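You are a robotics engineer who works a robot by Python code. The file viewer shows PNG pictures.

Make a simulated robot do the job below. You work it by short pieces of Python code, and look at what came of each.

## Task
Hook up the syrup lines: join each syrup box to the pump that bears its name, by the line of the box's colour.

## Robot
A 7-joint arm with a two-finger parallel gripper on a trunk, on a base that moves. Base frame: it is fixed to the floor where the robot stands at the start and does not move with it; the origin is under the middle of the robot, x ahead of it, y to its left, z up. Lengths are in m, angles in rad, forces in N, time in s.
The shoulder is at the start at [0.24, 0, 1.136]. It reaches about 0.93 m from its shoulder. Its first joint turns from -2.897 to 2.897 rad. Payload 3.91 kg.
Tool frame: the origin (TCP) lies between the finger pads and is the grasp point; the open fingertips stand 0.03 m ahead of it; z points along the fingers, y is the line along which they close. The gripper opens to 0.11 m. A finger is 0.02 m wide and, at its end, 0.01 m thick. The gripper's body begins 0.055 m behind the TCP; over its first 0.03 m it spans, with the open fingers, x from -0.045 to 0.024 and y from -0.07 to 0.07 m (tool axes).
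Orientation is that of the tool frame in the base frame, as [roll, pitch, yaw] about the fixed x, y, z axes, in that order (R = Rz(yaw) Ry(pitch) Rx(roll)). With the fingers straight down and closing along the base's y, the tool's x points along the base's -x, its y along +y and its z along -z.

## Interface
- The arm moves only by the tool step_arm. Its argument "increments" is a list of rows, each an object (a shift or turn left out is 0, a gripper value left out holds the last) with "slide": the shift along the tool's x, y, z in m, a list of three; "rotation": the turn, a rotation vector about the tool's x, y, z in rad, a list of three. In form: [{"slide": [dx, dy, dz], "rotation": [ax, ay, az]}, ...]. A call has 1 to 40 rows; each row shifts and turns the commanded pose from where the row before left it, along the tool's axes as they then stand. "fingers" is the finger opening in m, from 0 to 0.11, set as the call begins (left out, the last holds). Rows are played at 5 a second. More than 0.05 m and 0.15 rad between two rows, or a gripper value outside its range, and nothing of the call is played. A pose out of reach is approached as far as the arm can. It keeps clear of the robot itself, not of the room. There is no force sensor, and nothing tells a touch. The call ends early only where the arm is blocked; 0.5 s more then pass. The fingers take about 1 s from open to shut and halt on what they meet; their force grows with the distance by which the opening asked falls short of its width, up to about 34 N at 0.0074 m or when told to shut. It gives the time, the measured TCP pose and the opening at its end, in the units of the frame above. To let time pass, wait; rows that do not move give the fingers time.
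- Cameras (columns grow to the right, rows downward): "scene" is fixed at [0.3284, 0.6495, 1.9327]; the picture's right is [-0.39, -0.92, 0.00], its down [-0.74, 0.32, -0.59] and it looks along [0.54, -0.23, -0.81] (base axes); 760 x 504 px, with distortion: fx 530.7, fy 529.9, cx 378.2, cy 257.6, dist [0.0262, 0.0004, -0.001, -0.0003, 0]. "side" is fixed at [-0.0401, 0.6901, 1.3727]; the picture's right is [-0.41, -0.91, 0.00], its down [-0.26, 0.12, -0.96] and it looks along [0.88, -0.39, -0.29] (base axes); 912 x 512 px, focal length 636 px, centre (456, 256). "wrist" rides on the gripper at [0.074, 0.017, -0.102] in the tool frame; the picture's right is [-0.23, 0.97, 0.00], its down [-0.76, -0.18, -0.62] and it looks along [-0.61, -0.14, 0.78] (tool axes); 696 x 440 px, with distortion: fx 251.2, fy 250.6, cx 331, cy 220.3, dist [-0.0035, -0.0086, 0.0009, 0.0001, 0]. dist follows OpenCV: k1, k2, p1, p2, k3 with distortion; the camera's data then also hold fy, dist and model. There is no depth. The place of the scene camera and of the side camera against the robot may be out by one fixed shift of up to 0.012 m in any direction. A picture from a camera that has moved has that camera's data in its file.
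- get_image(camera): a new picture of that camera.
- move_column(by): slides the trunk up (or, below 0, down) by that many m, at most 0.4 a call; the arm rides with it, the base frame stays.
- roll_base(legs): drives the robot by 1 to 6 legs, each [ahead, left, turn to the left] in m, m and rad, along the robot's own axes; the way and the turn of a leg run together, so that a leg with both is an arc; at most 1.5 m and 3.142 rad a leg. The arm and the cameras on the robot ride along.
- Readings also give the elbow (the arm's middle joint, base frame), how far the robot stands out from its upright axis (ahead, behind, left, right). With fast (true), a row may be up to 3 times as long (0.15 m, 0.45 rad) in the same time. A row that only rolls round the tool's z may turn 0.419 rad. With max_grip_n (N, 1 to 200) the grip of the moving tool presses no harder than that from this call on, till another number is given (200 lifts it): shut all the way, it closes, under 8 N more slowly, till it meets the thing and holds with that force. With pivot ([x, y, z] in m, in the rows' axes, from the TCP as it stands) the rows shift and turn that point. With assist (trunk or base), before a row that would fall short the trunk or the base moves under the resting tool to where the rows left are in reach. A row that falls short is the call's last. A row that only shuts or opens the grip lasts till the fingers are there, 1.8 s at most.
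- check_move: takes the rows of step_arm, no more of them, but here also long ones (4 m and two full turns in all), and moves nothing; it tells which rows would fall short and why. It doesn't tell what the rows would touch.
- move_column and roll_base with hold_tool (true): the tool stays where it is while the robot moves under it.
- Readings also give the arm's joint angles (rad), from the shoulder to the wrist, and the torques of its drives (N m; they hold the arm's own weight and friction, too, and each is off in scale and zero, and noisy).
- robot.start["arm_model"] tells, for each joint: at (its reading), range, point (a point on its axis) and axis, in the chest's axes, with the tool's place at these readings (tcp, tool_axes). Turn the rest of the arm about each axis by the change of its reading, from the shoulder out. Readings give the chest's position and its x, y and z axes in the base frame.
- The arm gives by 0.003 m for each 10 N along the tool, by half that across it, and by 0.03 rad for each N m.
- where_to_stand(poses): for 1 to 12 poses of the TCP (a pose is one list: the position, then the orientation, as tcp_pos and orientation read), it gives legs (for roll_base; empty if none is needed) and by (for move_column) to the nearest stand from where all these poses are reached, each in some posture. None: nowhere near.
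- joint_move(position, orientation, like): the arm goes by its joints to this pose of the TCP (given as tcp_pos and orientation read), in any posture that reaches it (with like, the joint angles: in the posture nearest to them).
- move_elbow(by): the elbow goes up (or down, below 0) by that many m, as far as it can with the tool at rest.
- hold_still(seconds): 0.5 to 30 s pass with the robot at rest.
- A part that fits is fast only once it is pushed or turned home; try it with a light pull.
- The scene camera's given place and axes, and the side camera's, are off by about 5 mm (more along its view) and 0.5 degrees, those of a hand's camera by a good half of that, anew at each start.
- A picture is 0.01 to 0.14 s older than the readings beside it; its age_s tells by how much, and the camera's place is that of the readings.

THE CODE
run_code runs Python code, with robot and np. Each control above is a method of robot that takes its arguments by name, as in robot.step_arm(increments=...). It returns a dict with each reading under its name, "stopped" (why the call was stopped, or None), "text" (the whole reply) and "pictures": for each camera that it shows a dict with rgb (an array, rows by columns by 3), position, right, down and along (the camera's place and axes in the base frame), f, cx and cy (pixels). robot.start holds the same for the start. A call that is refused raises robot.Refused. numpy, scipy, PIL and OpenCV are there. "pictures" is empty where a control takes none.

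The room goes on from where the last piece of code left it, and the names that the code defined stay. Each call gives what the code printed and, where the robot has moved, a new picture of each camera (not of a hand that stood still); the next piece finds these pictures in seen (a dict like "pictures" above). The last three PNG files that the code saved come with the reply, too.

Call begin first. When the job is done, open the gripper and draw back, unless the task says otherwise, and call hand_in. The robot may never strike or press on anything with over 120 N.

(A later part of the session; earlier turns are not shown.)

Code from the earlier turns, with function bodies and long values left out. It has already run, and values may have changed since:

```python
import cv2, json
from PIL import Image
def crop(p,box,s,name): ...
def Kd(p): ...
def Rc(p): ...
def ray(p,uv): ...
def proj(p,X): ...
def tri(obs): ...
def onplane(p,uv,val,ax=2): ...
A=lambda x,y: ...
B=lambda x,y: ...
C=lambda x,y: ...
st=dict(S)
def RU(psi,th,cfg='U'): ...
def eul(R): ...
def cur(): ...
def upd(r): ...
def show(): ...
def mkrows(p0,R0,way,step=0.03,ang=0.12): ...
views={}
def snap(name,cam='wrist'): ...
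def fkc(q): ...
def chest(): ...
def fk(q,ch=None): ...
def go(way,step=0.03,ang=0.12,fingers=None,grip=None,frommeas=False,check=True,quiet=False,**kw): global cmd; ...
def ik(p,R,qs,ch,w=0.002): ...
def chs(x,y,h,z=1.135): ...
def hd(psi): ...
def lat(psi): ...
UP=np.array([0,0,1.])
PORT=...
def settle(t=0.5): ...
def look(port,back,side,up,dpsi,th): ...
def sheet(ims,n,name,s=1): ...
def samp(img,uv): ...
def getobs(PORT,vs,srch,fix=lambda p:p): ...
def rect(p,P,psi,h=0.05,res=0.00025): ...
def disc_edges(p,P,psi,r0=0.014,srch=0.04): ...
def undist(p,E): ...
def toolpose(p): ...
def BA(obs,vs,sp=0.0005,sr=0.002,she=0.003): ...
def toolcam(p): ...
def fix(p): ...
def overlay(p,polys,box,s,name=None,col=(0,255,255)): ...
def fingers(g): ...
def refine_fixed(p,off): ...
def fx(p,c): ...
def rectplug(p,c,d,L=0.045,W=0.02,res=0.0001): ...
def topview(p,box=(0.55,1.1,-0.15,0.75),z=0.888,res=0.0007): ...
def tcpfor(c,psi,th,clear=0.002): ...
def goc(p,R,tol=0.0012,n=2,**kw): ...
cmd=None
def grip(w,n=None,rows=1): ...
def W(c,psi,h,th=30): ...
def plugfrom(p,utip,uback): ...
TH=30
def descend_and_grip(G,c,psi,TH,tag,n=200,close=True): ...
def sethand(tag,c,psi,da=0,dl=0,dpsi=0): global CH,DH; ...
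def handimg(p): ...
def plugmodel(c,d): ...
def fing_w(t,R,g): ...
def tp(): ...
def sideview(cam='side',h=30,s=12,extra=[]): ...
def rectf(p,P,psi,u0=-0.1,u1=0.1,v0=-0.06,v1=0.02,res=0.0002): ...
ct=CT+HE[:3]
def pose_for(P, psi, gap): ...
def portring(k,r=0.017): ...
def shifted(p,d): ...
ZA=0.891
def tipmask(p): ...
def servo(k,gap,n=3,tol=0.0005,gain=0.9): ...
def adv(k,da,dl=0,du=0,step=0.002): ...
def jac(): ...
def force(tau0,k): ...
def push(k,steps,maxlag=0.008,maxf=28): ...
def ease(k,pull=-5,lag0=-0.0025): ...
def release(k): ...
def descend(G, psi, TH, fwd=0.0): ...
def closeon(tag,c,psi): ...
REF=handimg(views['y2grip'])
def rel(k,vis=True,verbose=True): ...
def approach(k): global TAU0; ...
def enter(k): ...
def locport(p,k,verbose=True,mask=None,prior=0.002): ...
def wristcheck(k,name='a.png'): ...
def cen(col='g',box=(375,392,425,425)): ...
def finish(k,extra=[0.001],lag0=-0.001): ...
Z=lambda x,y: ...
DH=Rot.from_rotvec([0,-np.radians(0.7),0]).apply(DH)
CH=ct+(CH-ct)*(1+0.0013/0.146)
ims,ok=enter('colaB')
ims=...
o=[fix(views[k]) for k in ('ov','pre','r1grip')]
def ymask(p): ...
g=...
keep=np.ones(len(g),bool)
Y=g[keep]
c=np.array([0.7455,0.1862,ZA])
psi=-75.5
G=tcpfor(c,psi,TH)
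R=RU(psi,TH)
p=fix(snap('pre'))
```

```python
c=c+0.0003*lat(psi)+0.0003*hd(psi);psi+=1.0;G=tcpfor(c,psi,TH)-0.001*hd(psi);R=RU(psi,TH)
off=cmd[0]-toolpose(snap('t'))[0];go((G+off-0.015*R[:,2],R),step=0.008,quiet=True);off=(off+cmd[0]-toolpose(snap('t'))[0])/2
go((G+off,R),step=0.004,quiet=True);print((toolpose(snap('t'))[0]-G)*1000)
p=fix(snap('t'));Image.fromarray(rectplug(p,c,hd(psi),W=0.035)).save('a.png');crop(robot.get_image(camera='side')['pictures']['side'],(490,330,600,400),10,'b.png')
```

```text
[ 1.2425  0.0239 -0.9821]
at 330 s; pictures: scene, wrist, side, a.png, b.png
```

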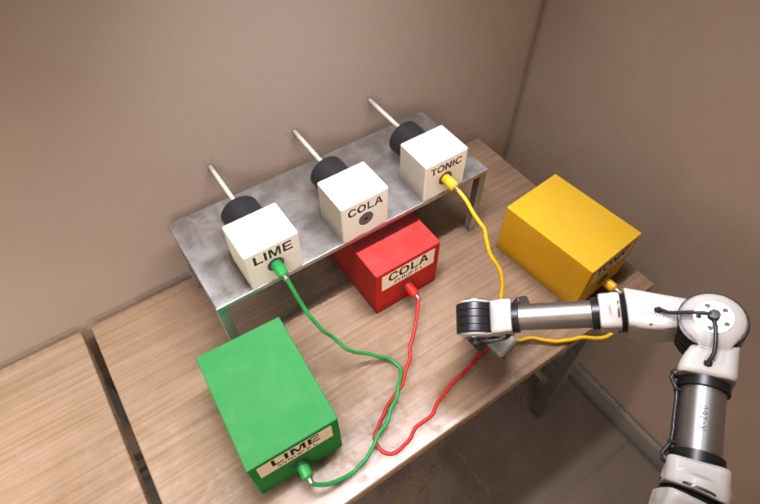

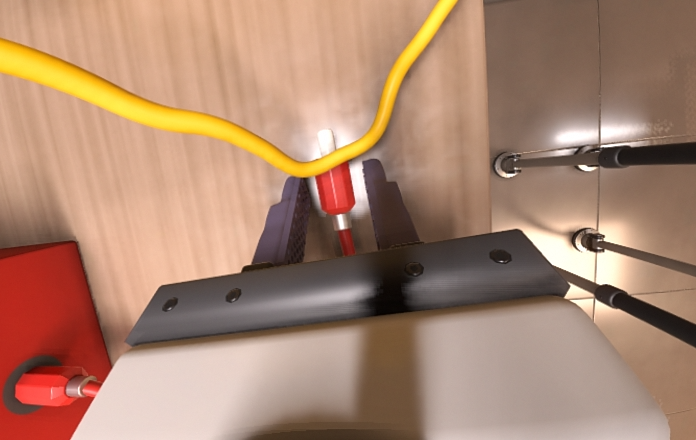

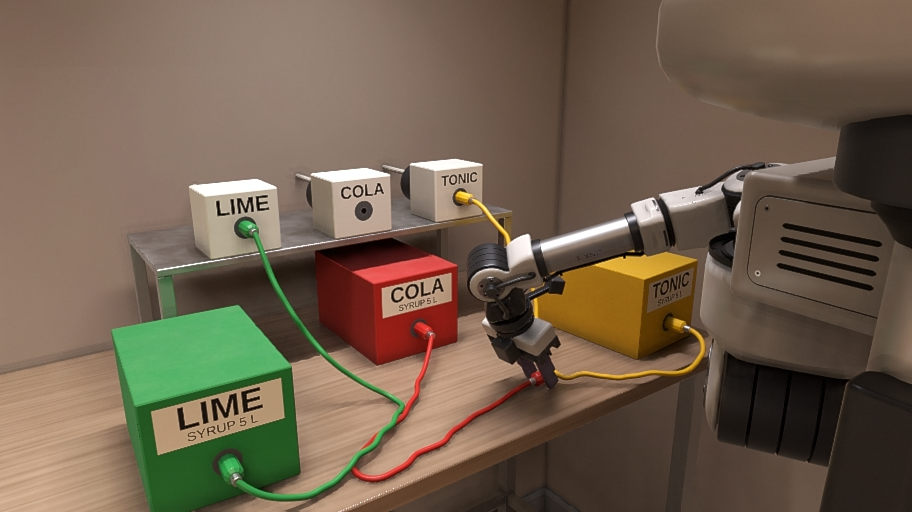

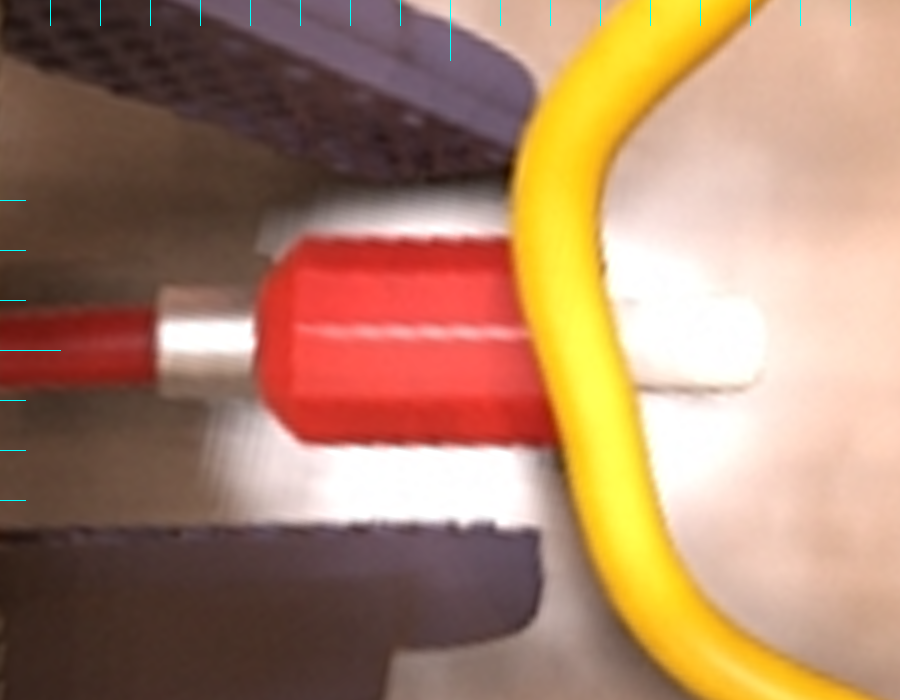

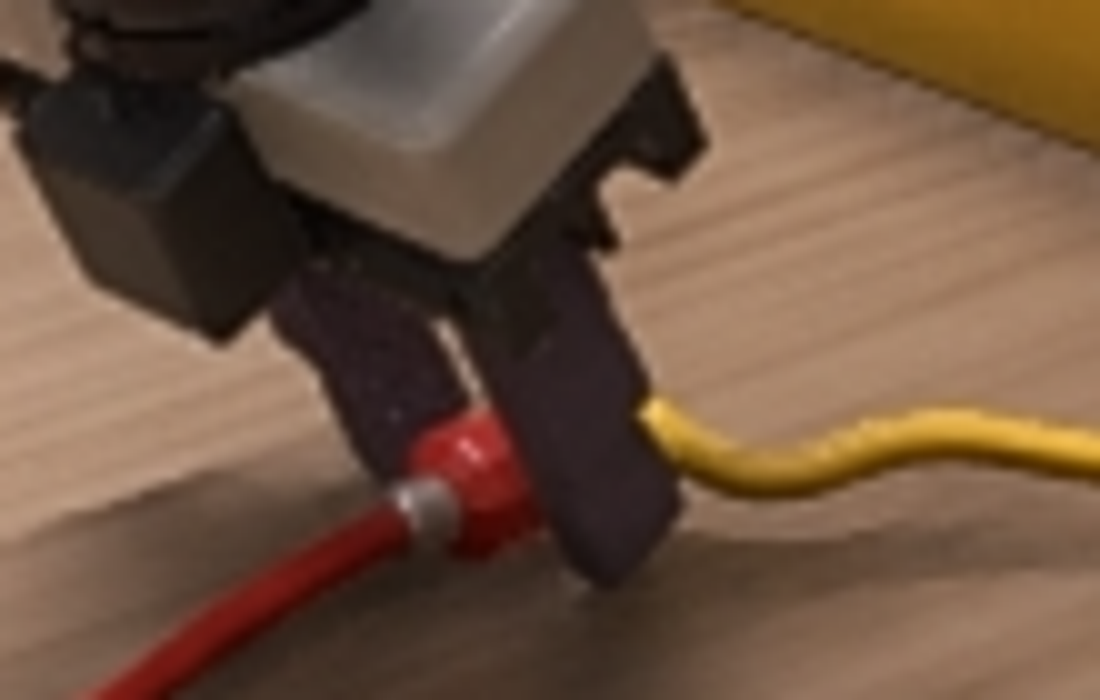

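```python
closeon('r2',c,psi)
print('gap',st['finger_gap'])
if 0.0195<st['finger_gap']<0.022:
    go([(cmd[0]-0.045*hd(psi)+0.002*UP,cmd[1]),(cmd[0]-0.065*hd(psi)+0.05*UP,cmd[1])],step=0.008)
```

```text
gap 0.0207 [0.743, 0.2002, 0.9123]
gap 0.0206 [0.743, 0.2002, 0.9123]
gap 0.0206
at [0.7224 0.2617 0.9634] err mm [-2.8 -1.4  2.5] rot err [-0.001  0.006  0.003] gap 0.0206
at 337 s; pictures: scene, wrist, side, a.png
```

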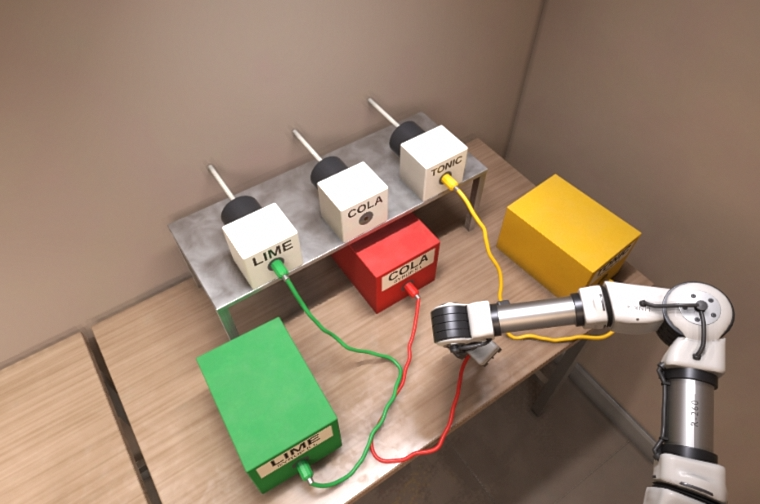

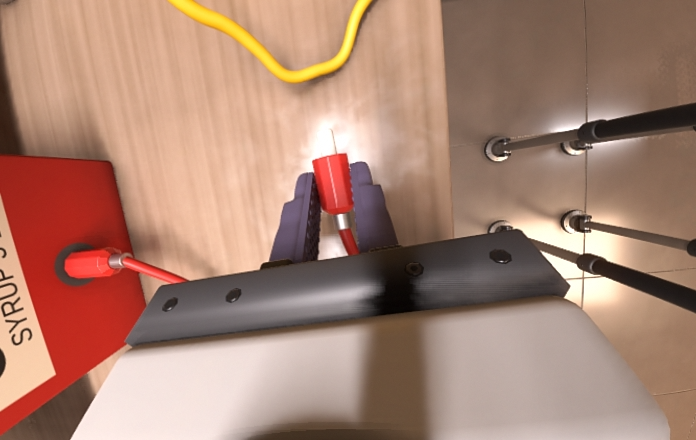

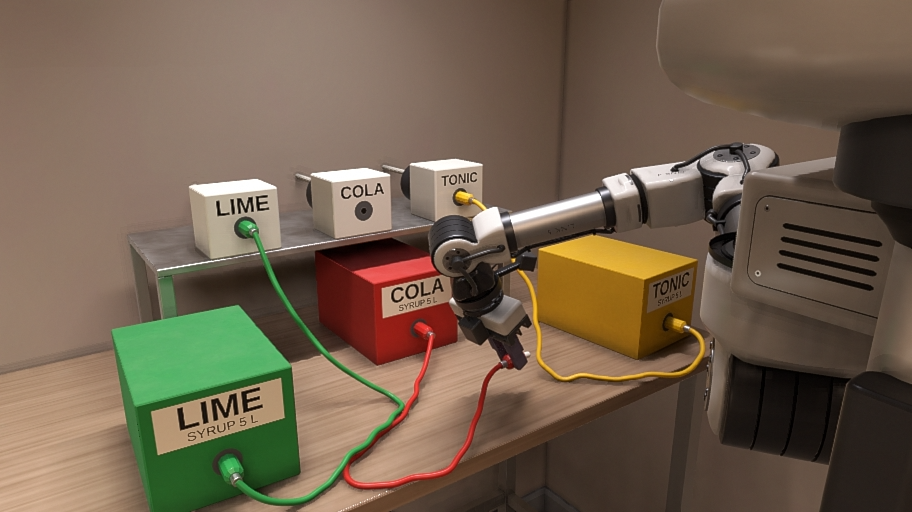

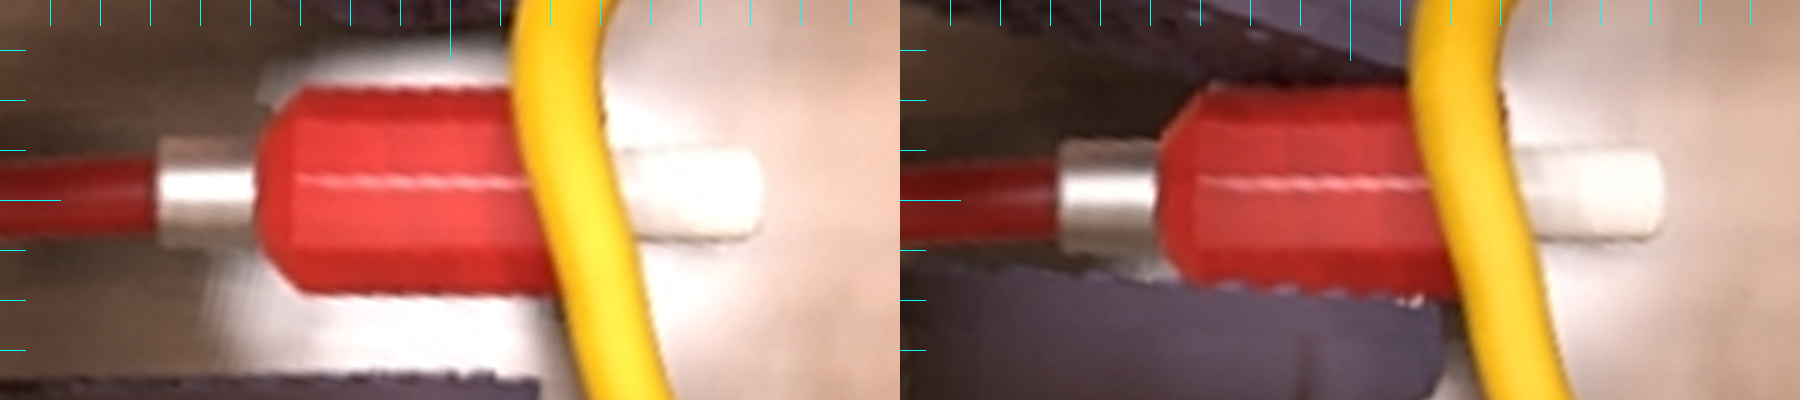

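```python
sethand('r2grip',c,psi,0.0,0.0006,0.4);CH=ct+(CH-ct)*(1+0.0013/0.146)
go([([0.74,0.25,1.10],RU(-55,TH)),([0.78,0.24,1.24],RU(-15,TH)),([0.85,0.30,1.21],RU(25,TH)),([0.89,0.35,1.16],RU(55,TH))],step=0.015,ang=0.1);settle(0.6);show()
sheet([REF,handimg(snap('t'))],2,'a.png')
sheet(sideview(h=24,s=13),2,'b.png')
```

```text
CH [0.0022 0.0004 0.0259] DH [ 0.8669 -0.0039  0.4984]
at [0.8896 0.3482 1.1624] err mm [-0.4 -1.8  2.4] rot err [ 0.003  0.004 -0.   ] gap 0.0206
t 344.9 p [0.8896 0.3482 1.1624] z [ 0.284   0.4119 -0.8658] x [0.4994 0.7073 0.5003] gap 0.0206 q [0.876, 1.679, -1.154, 1.349, -1.421, 1.492, -0.229] elb [0.5594, 0.0795, 1.1896]
at 345 s; pictures: scene, wrist, side, a.png, b.png
```

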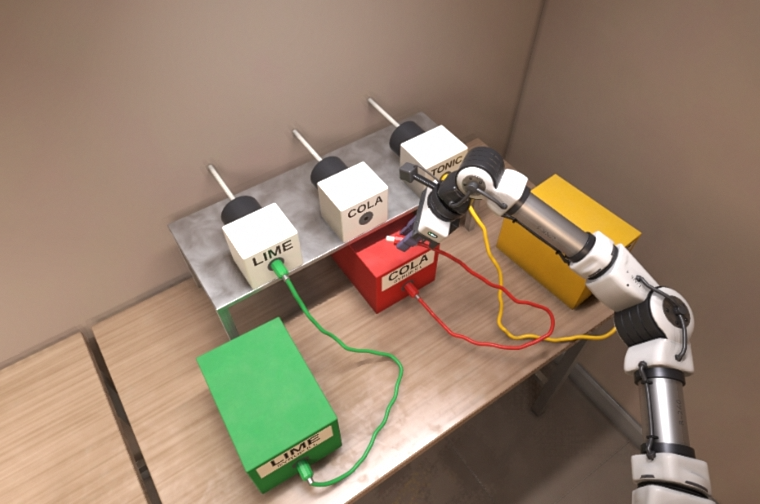

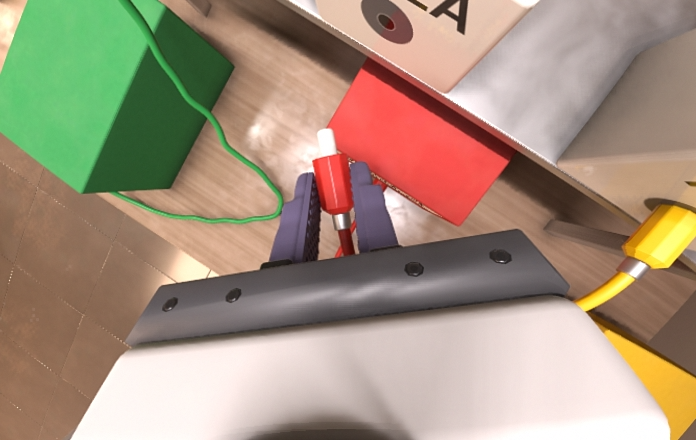

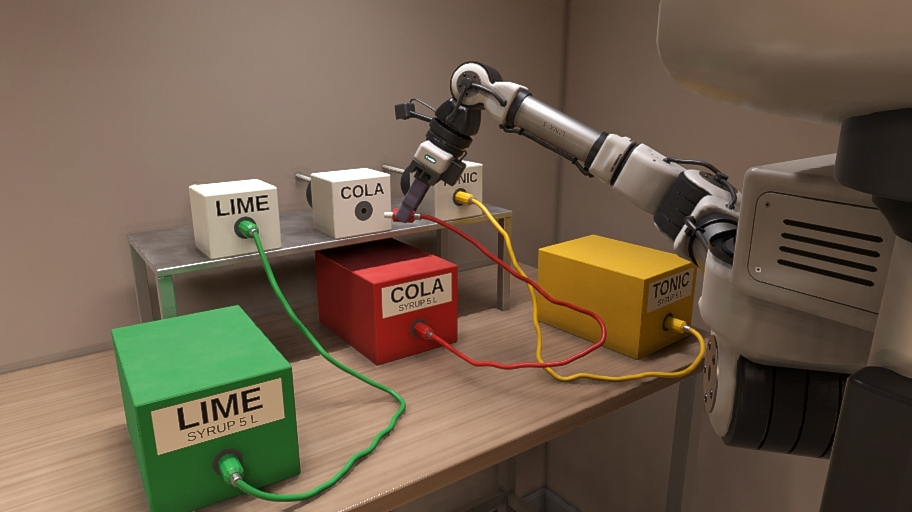

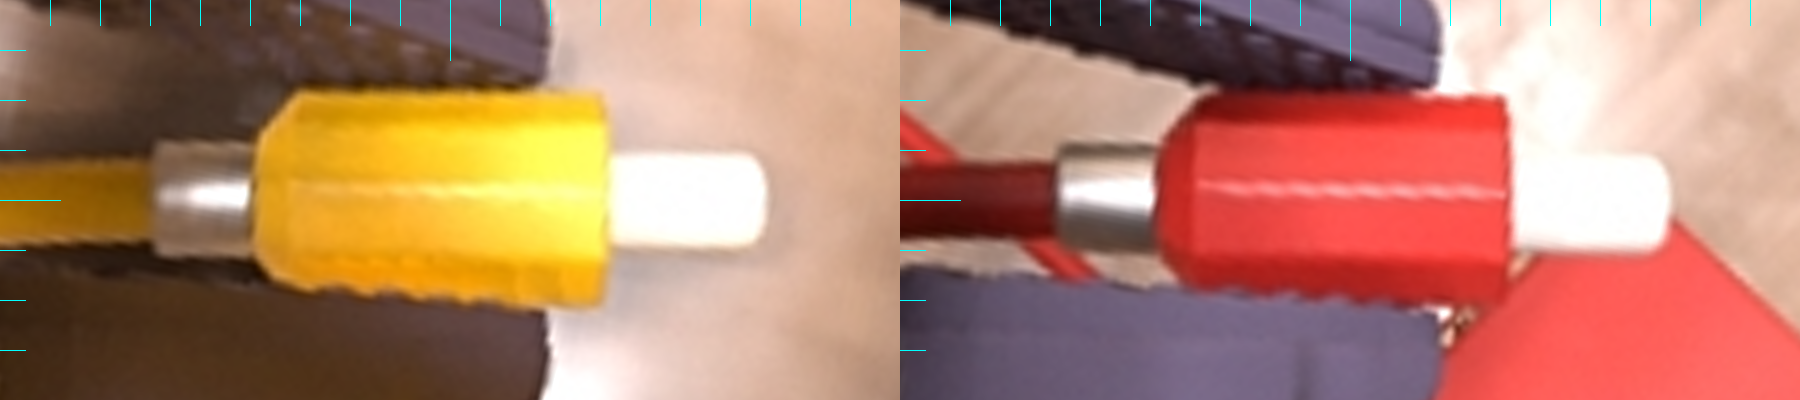

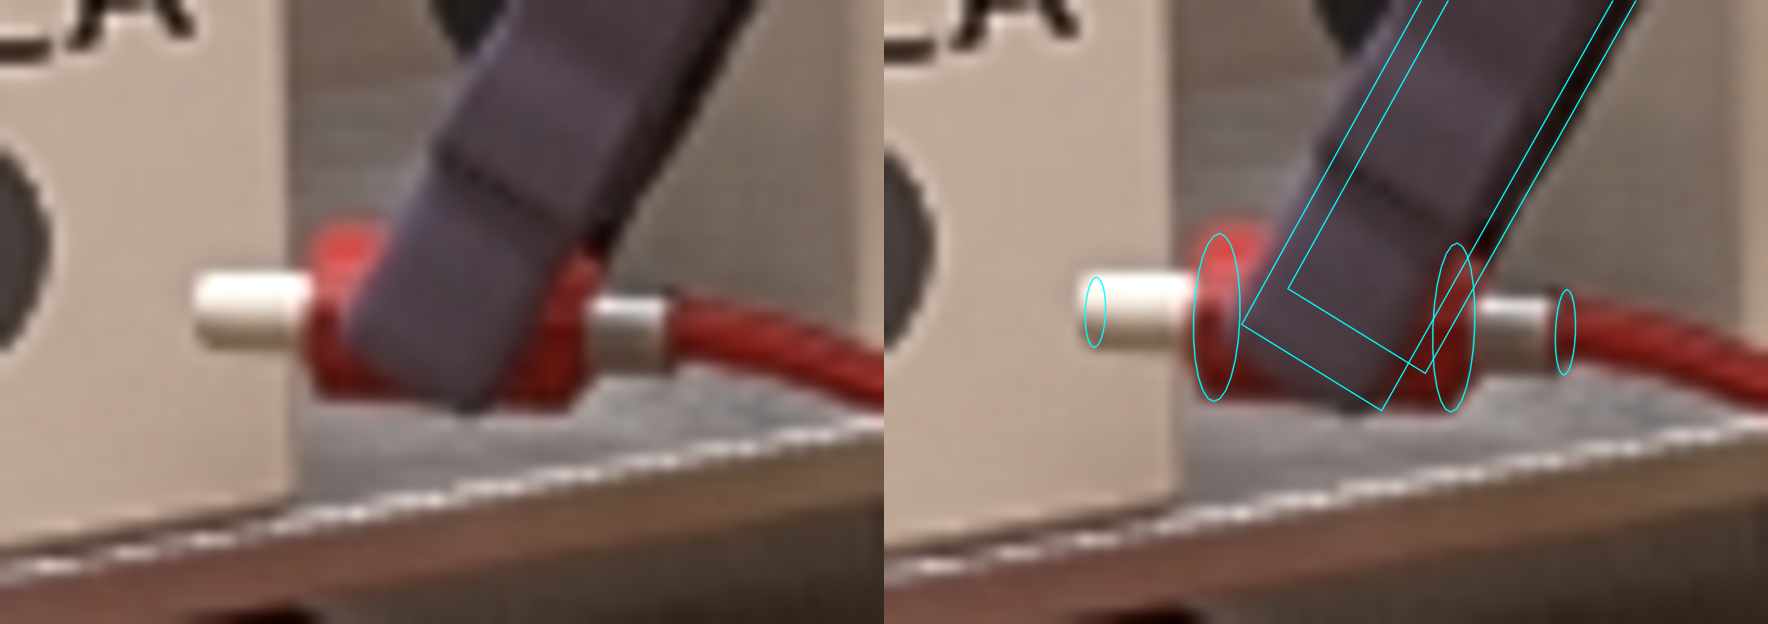

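```python
CH=CH+0.0003*DH
P,ps=PORT['colaP'];t,R=pose_for(P,ps,0.045);go((t,R),step=0.012)
approach('colaP');wristcheck('colaP')
```

```text
at [0.8934 0.3815 1.1593] err mm [ 0.2 -2.2  1.8] rot err [-0.     0.009 -0.003] gap 0.0206
at [0.9091 0.3844 1.1597] err mm [ 1.2 -2.2  2.2] rot err [-0.001  0.011 -0.002] gap 0.0206
t 348.2 p [0.9091 0.3844 1.1597] z [ 0.4802  0.0925 -0.8723] x [0.857  0.1622 0.489 ] gap 0.0206 q [0.775, 1.805, -1.311, 1.419, -1.7, 1.463, 0.689] elb [0.5698, 0.1122, 1.2296]
t 348.2 tip(ax,lat,up) mm [-29.7  -2.1   2. ] raw [-29.8  -1.8   2. ] yaw,pitch deg [-0.1 -0.6] lag [ 0.5 -1.8  2.5]
t 350.0 tip(ax,lat,up) mm [-14.4  -0.6   0.3] raw [-13.8  -1.4   0.3] yaw,pitch deg [-0.1 -0.6] lag [-0.3 -3.2  2.5]
t 350.6 tip(ax,lat,up) mm [-11.1  -0.4  -0.8] raw [-10.9  -0.1  -0.9] yaw,pitch deg [-0.  -0.5] lag [ 0.4 -2.6  1.6]
t 350.6 tip(ax,lat,up) mm [-11.1  -0.4  -0.8] raw [-10.9  -0.1  -0.9] yaw,pitch deg [-0.  -0.5] lag [ 0.4 -2.6  1.6]
t 351.3 tip(ax,lat,up) mm [-3.5  0.5 -1.3] raw [-3.8  0.6 -1.3] yaw,pitch deg [-0.1 -0.6] lag [ 0.4 -2.2  0.4]
t 352.4 tip(ax,lat,up) mm [-2.3  0.4  0.9] raw [-1.8  0.3  1.1] yaw,pitch deg [-0.1 -0.6] lag [ 2.  -1.9  1.6]
t 353.0 tip(ax,lat,up) mm [-2.8  0.2  1.2] raw [-3.4 -0.2  1.2] yaw,pitch deg [-0.1 -0.5] lag [ 0.9 -2.1  2.4]
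locport colaP d mm [0.58 0.49 0.01] n 62 rms px 0.14
at 353 s; pictures: scene, wrist, side, b.png, a.png
```

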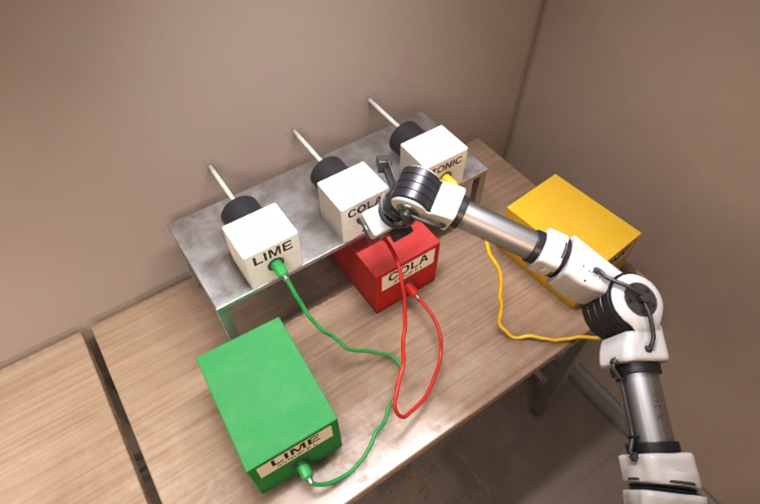

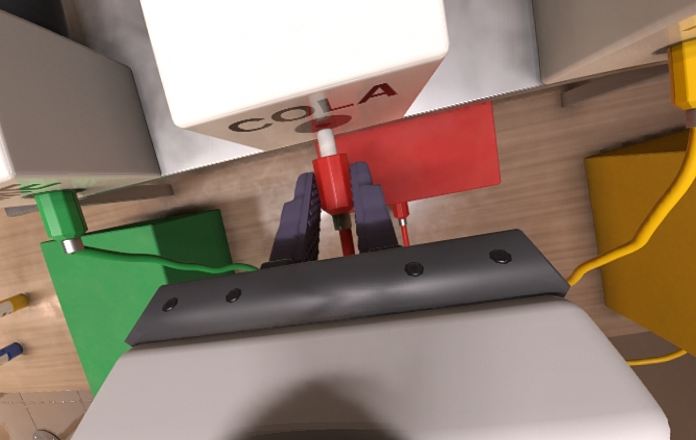

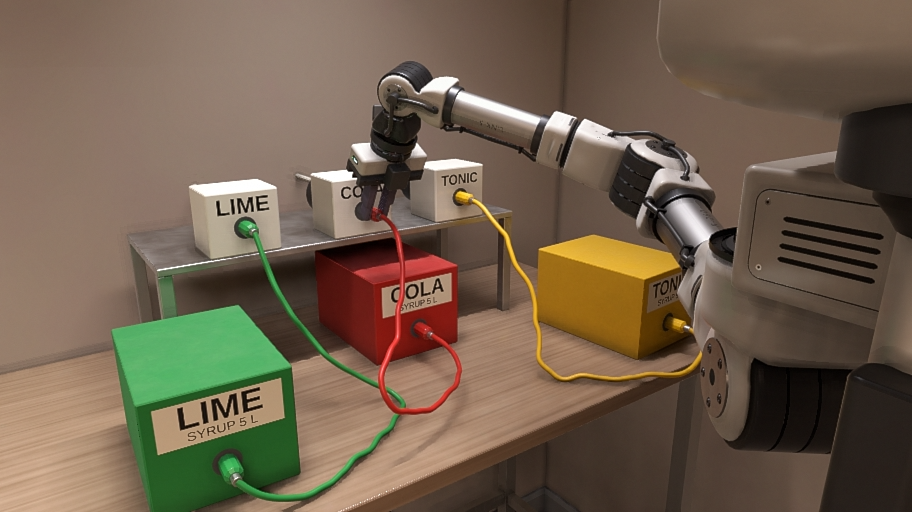

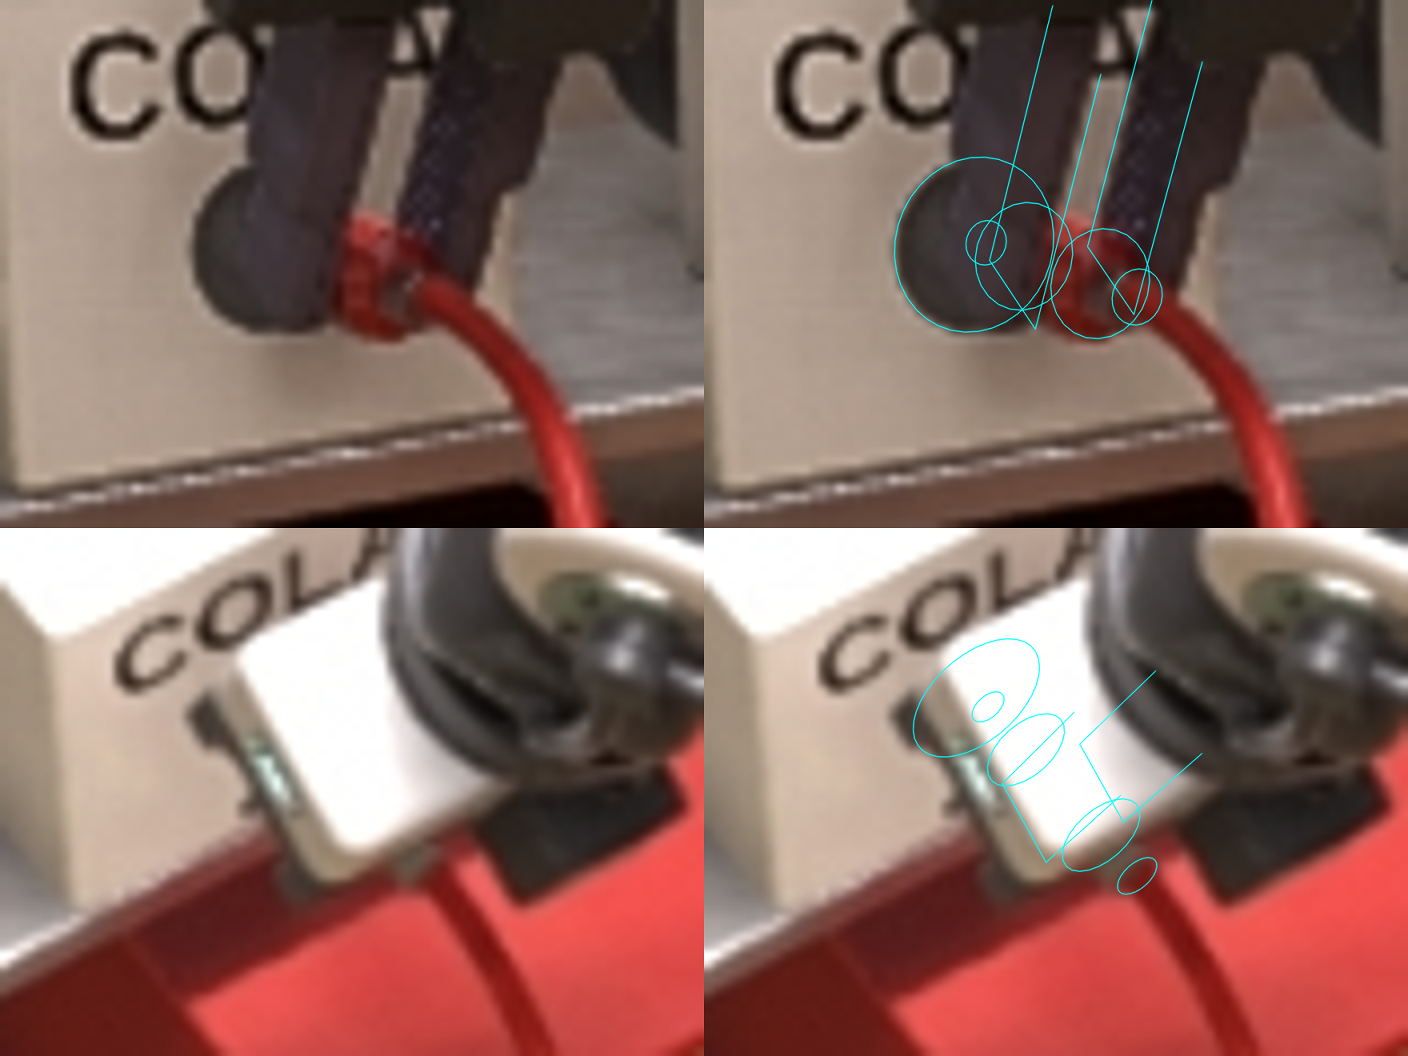

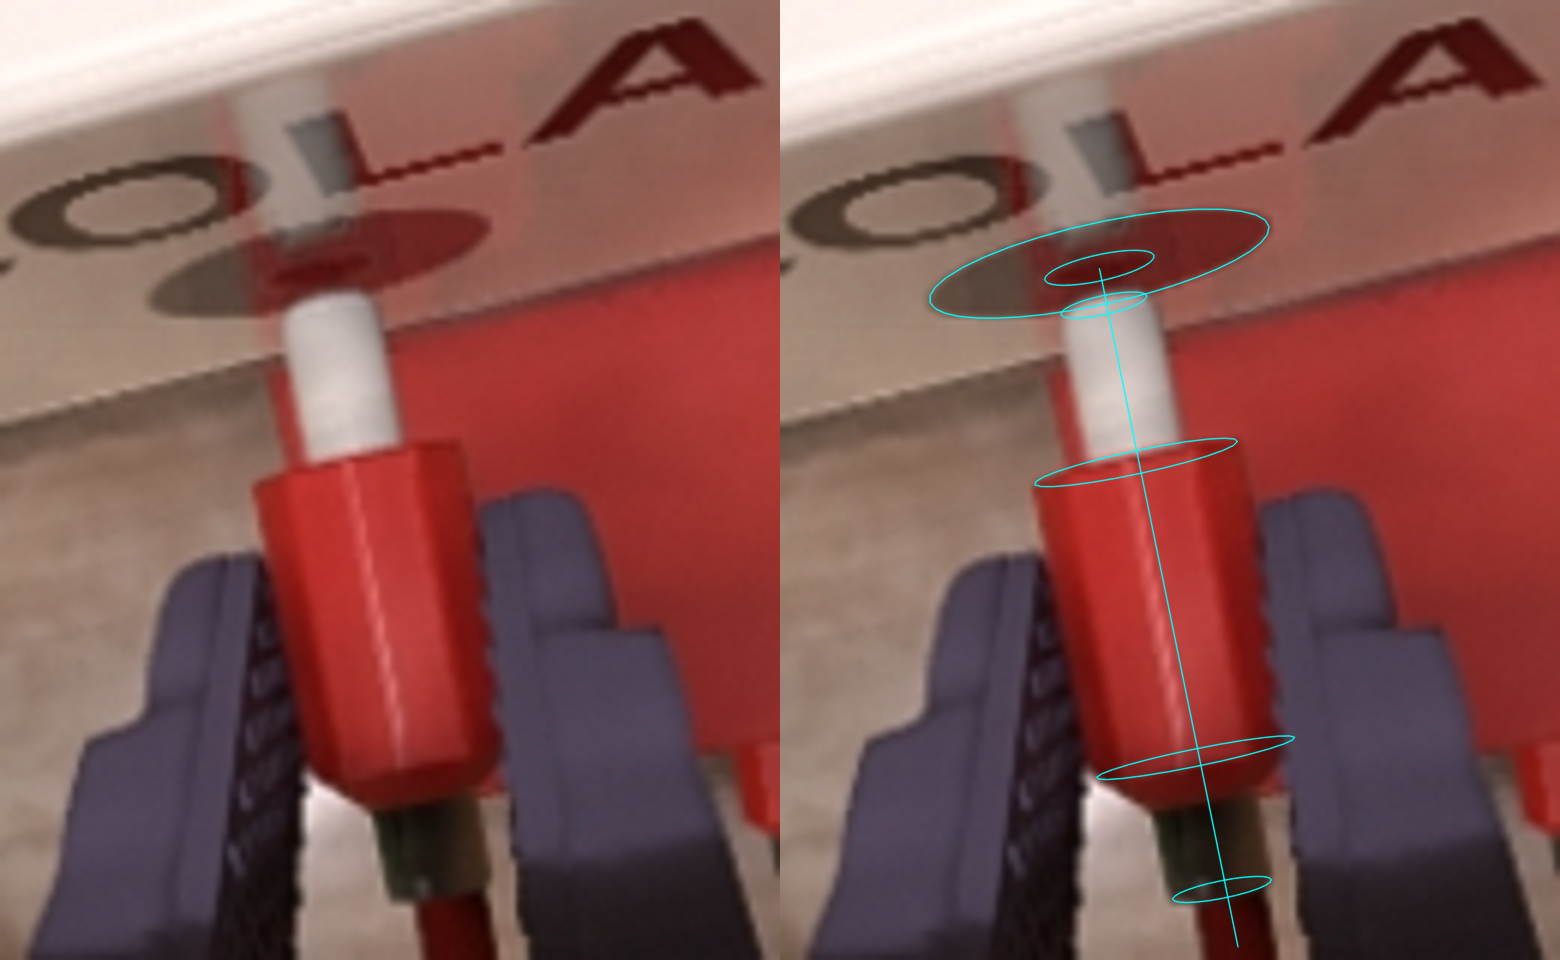

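```python
adv('colaP',0,0,-0.0007);TAU0=np.array(st['joint torques'])
ims,ok=enter('colaP')
if ok: ims+=push('colaP',[0.003,0.003,0.002,0.002,0.002,0.0015,0.0015,0.0015],maxf=21)
sheet(ims,4,'a.png',0.8)
```

```text
t 354.3 tip(ax,lat,up) mm [-1.4 -0.3 -0.9] raw [-1.4 -0.3 -0.9] yaw,pitch deg [-0.2 -0.6] lag [-0.  -2.2  1.2]
   force [-1.   0.3  0.8]
t 355.1 tip(ax,lat,up) mm [ 0.2  0.3 -1.1] raw [ 0.2  0.3 -1.1] yaw,pitch deg [-0.1 -0.5] lag [-1.  -1.6  0.9]
   force [-0.5  0.4  0.7]
t 356.0 tip(ax,lat,up) mm [ 3.8  0.3 -0.2] raw [ 3.8  0.3 -0.2] yaw,pitch deg [-0.1 -0.5] lag [ 0.2 -1.7  1.7]
   force [ 0.5 -0.4 -0.5]
t 356.7 tip(ax,lat,up) mm [5.  0.4 0.2] raw [5.  0.4 0.2] yaw,pitch deg [-0.1 -0.5] lag [-1.1 -1.5  2.2]
   force [ 2.3  0.1 -0.9]
t 357.5 tip(ax,lat,up) mm [ 8.2 -0.5  0.7] raw [ 8.2 -0.5  0.7] yaw,pitch deg [-0.1 -0.6] lag [-0.9 -2.5  2.8]
   force [ 3.7  0.3 -0.8]
t 358.5 tip(ax,lat,up) mm [10.   0.3 -0.1] raw [10.   0.3 -0.1] yaw,pitch deg [-0.1 -0.7] lag [-2.1 -1.6  2.1]
   force [5.3 0.1 0.1]
t 359.2 tip(ax,lat,up) mm [10.7  0.1 -0. ] raw [10.7  0.1 -0. ] yaw,pitch deg [-0.  -0.8] lag [-3.4 -1.9  2.2]
   force [8.8 0.3 0.6]
t 359.9 tip(ax,lat,up) mm [11.9  1.3  0. ] raw [11.9  1.3  0. ] yaw,pitch deg [ 0.  -1.2] lag [-4.  -0.8  2.5]
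   force [13.3 -0.7  1.2]
t 360.7 tip(ax,lat,up) mm [14.5  1.2 -0. ] raw [14.5  1.2 -0. ] yaw,pitch deg [-0.  -1.1] lag [-3.4 -0.8  2.4]
   force [13.4  0.1  0.9]
t 361.5 tip(ax,lat,up) mm [16.4  0.2 -0. ] raw [16.4  0.2 -0. ] yaw,pitch deg [-0.1 -1.1] lag [-3.  -1.7  2.5]
   force [13.2  0.2  1.7]
t 361.9 tip(ax,lat,up) mm [16.7 -0.1 -0.3] raw [16.7 -0.1 -0.3] yaw,pitch deg [ 0.1 -1.5] lag [-4.  -2.1  2.5]
   force [20.4 -0.1  4.7]
at 362 s; pictures: scene, wrist, side, a.png
```

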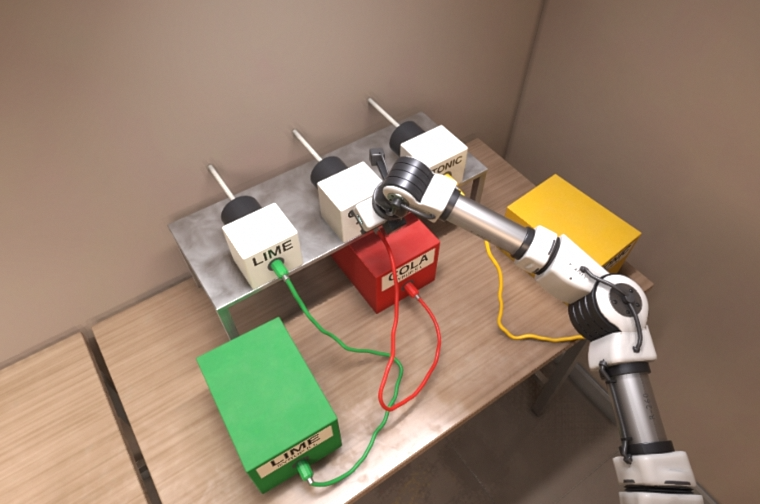

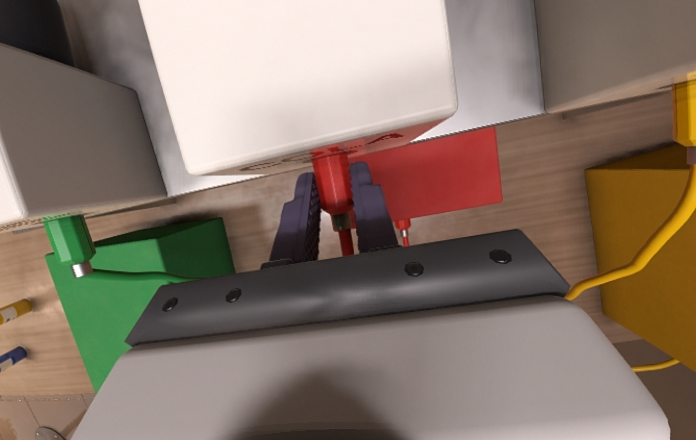

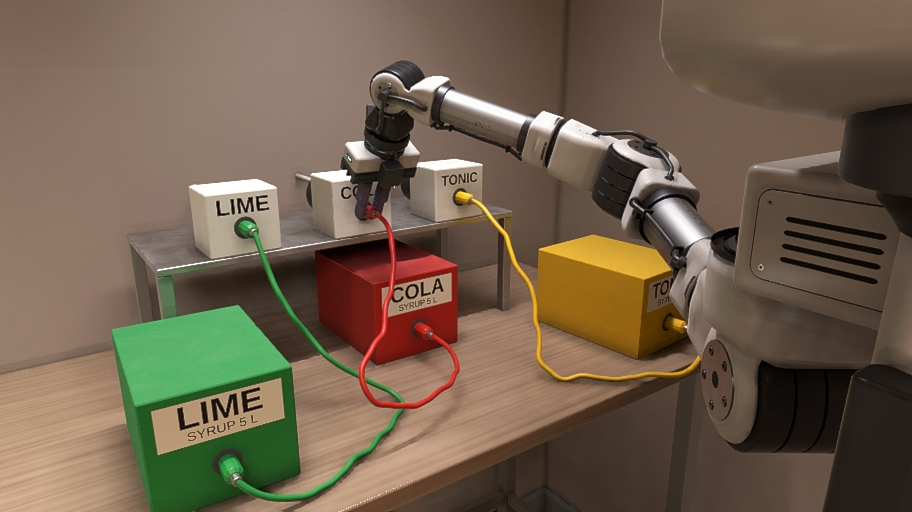

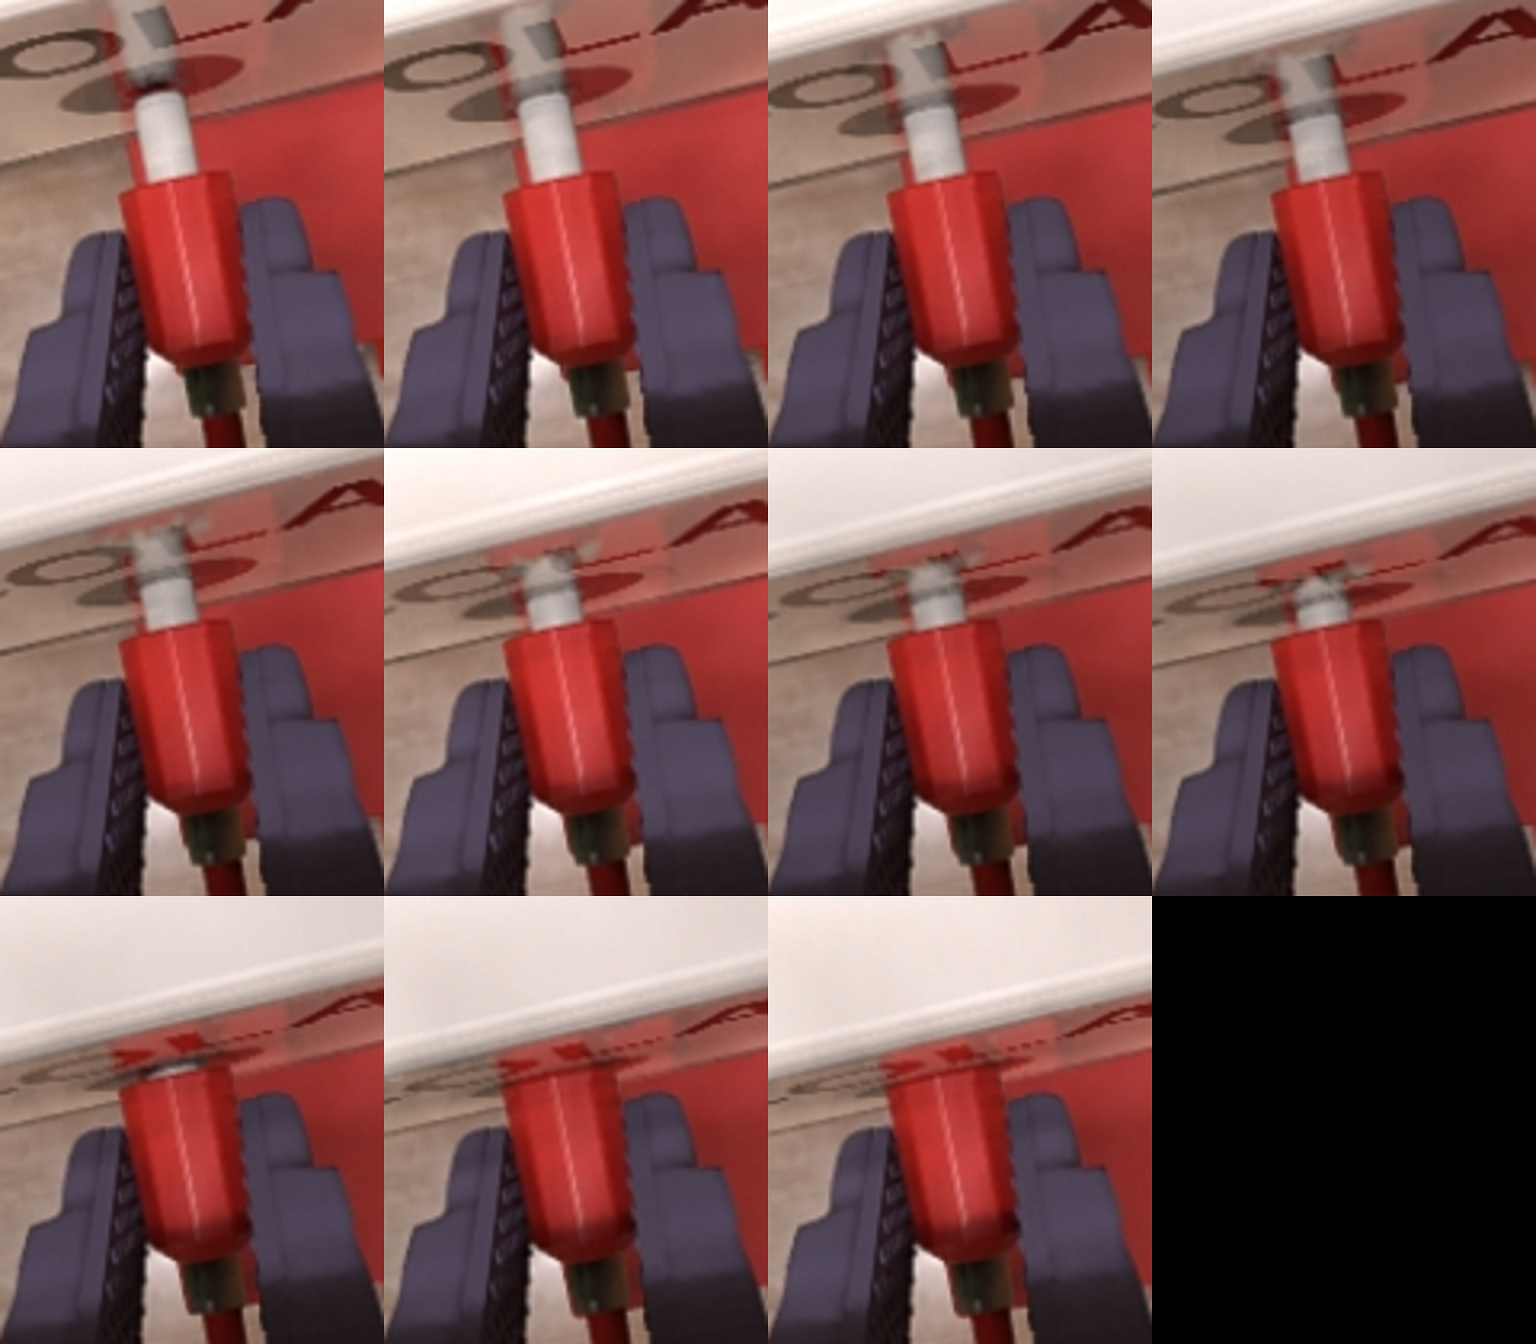

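```python
if finish('colaP',extra=[0.0008],lag0=-0.0005):
    go([(cmd[0]+[-0.04,-0.01,0.06],cmd[1]),([0.78,0.25,1.28],RU(11,TH)),([0.66,0.0,1.26],RU(11,TH))],fingers=0.11);settle(3);show()
```

```text
t 362.1 tip(ax,lat,up) mm [16.8 -0.1 -0.3] raw [16.8 -0.1 -0.3] yaw,pitch deg [ 0.1 -1.5] lag [-4.8 -2.1  2.5]
   force [20.6 -0.6  4.5]
t 362.1 tip(ax,lat,up) mm [16.8 -0.1 -0.3] raw [16.8 -0.1 -0.3] yaw,pitch deg [ 0.1 -1.5] lag [-4.8 -2.1  2.5]
t 362.8 tip(ax,lat,up) mm [16.3  0.  -0.3] raw [16.3  0.  -0.3] yaw,pitch deg [-0.1 -1. ] lag [-1.2 -1.9  2.1]
   force [7.5 0.  1.3]
t 363.2 tip(ax,lat,up) mm [16.7  0.3  0. ] raw [16.7  0.3  0. ] yaw,pitch deg [-0.1 -0.6] lag [ 0.5 -1.6  2.1]
   force [-0.2 -0.2  0.1]
t 363.6 tip(ax,lat,up) mm [16.4  0.  -0.1] raw [16.4  0.  -0.1] yaw,pitch deg [-0.1 -0.2] lag [ 1.6 -1.9  1.6]
   force [-7.7 -0.4 -1.2]
t 363.6 tip(ax,lat,up) mm [16.4  0.  -0.1] raw [16.4  0.  -0.1] yaw,pitch deg [-0.1 -0.2] lag [ 1.6 -1.9  1.6]
gap 0.0445 [0.953, 0.3955, 1.1583]
at [0.931  0.389  1.2096] err mm [ 2.  -3.7  3.6] rot err [ 0.002  0.009 -0.   ] gap 0.0445
holds True
at [ 0.6605 -0.0034  1.2636] err mm [ 0.5 -3.4  3.6] rot err [ 0.002  0.008 -0.002] gap 0.1097
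t 374.5 p [ 0.6608 -0.0033  1.2635] z [ 0.4815  0.0952 -0.8713] x [0.8556 0.1645 0.4908] gap 0.1097 q [1.765, 1.716, -0.855, 1.719, -1.325, 1.731, 0.105] elb [0.2886, -0.0754, 1.2115]
at 374 s; pictures: scene, wrist, side, a.png, b.png
```

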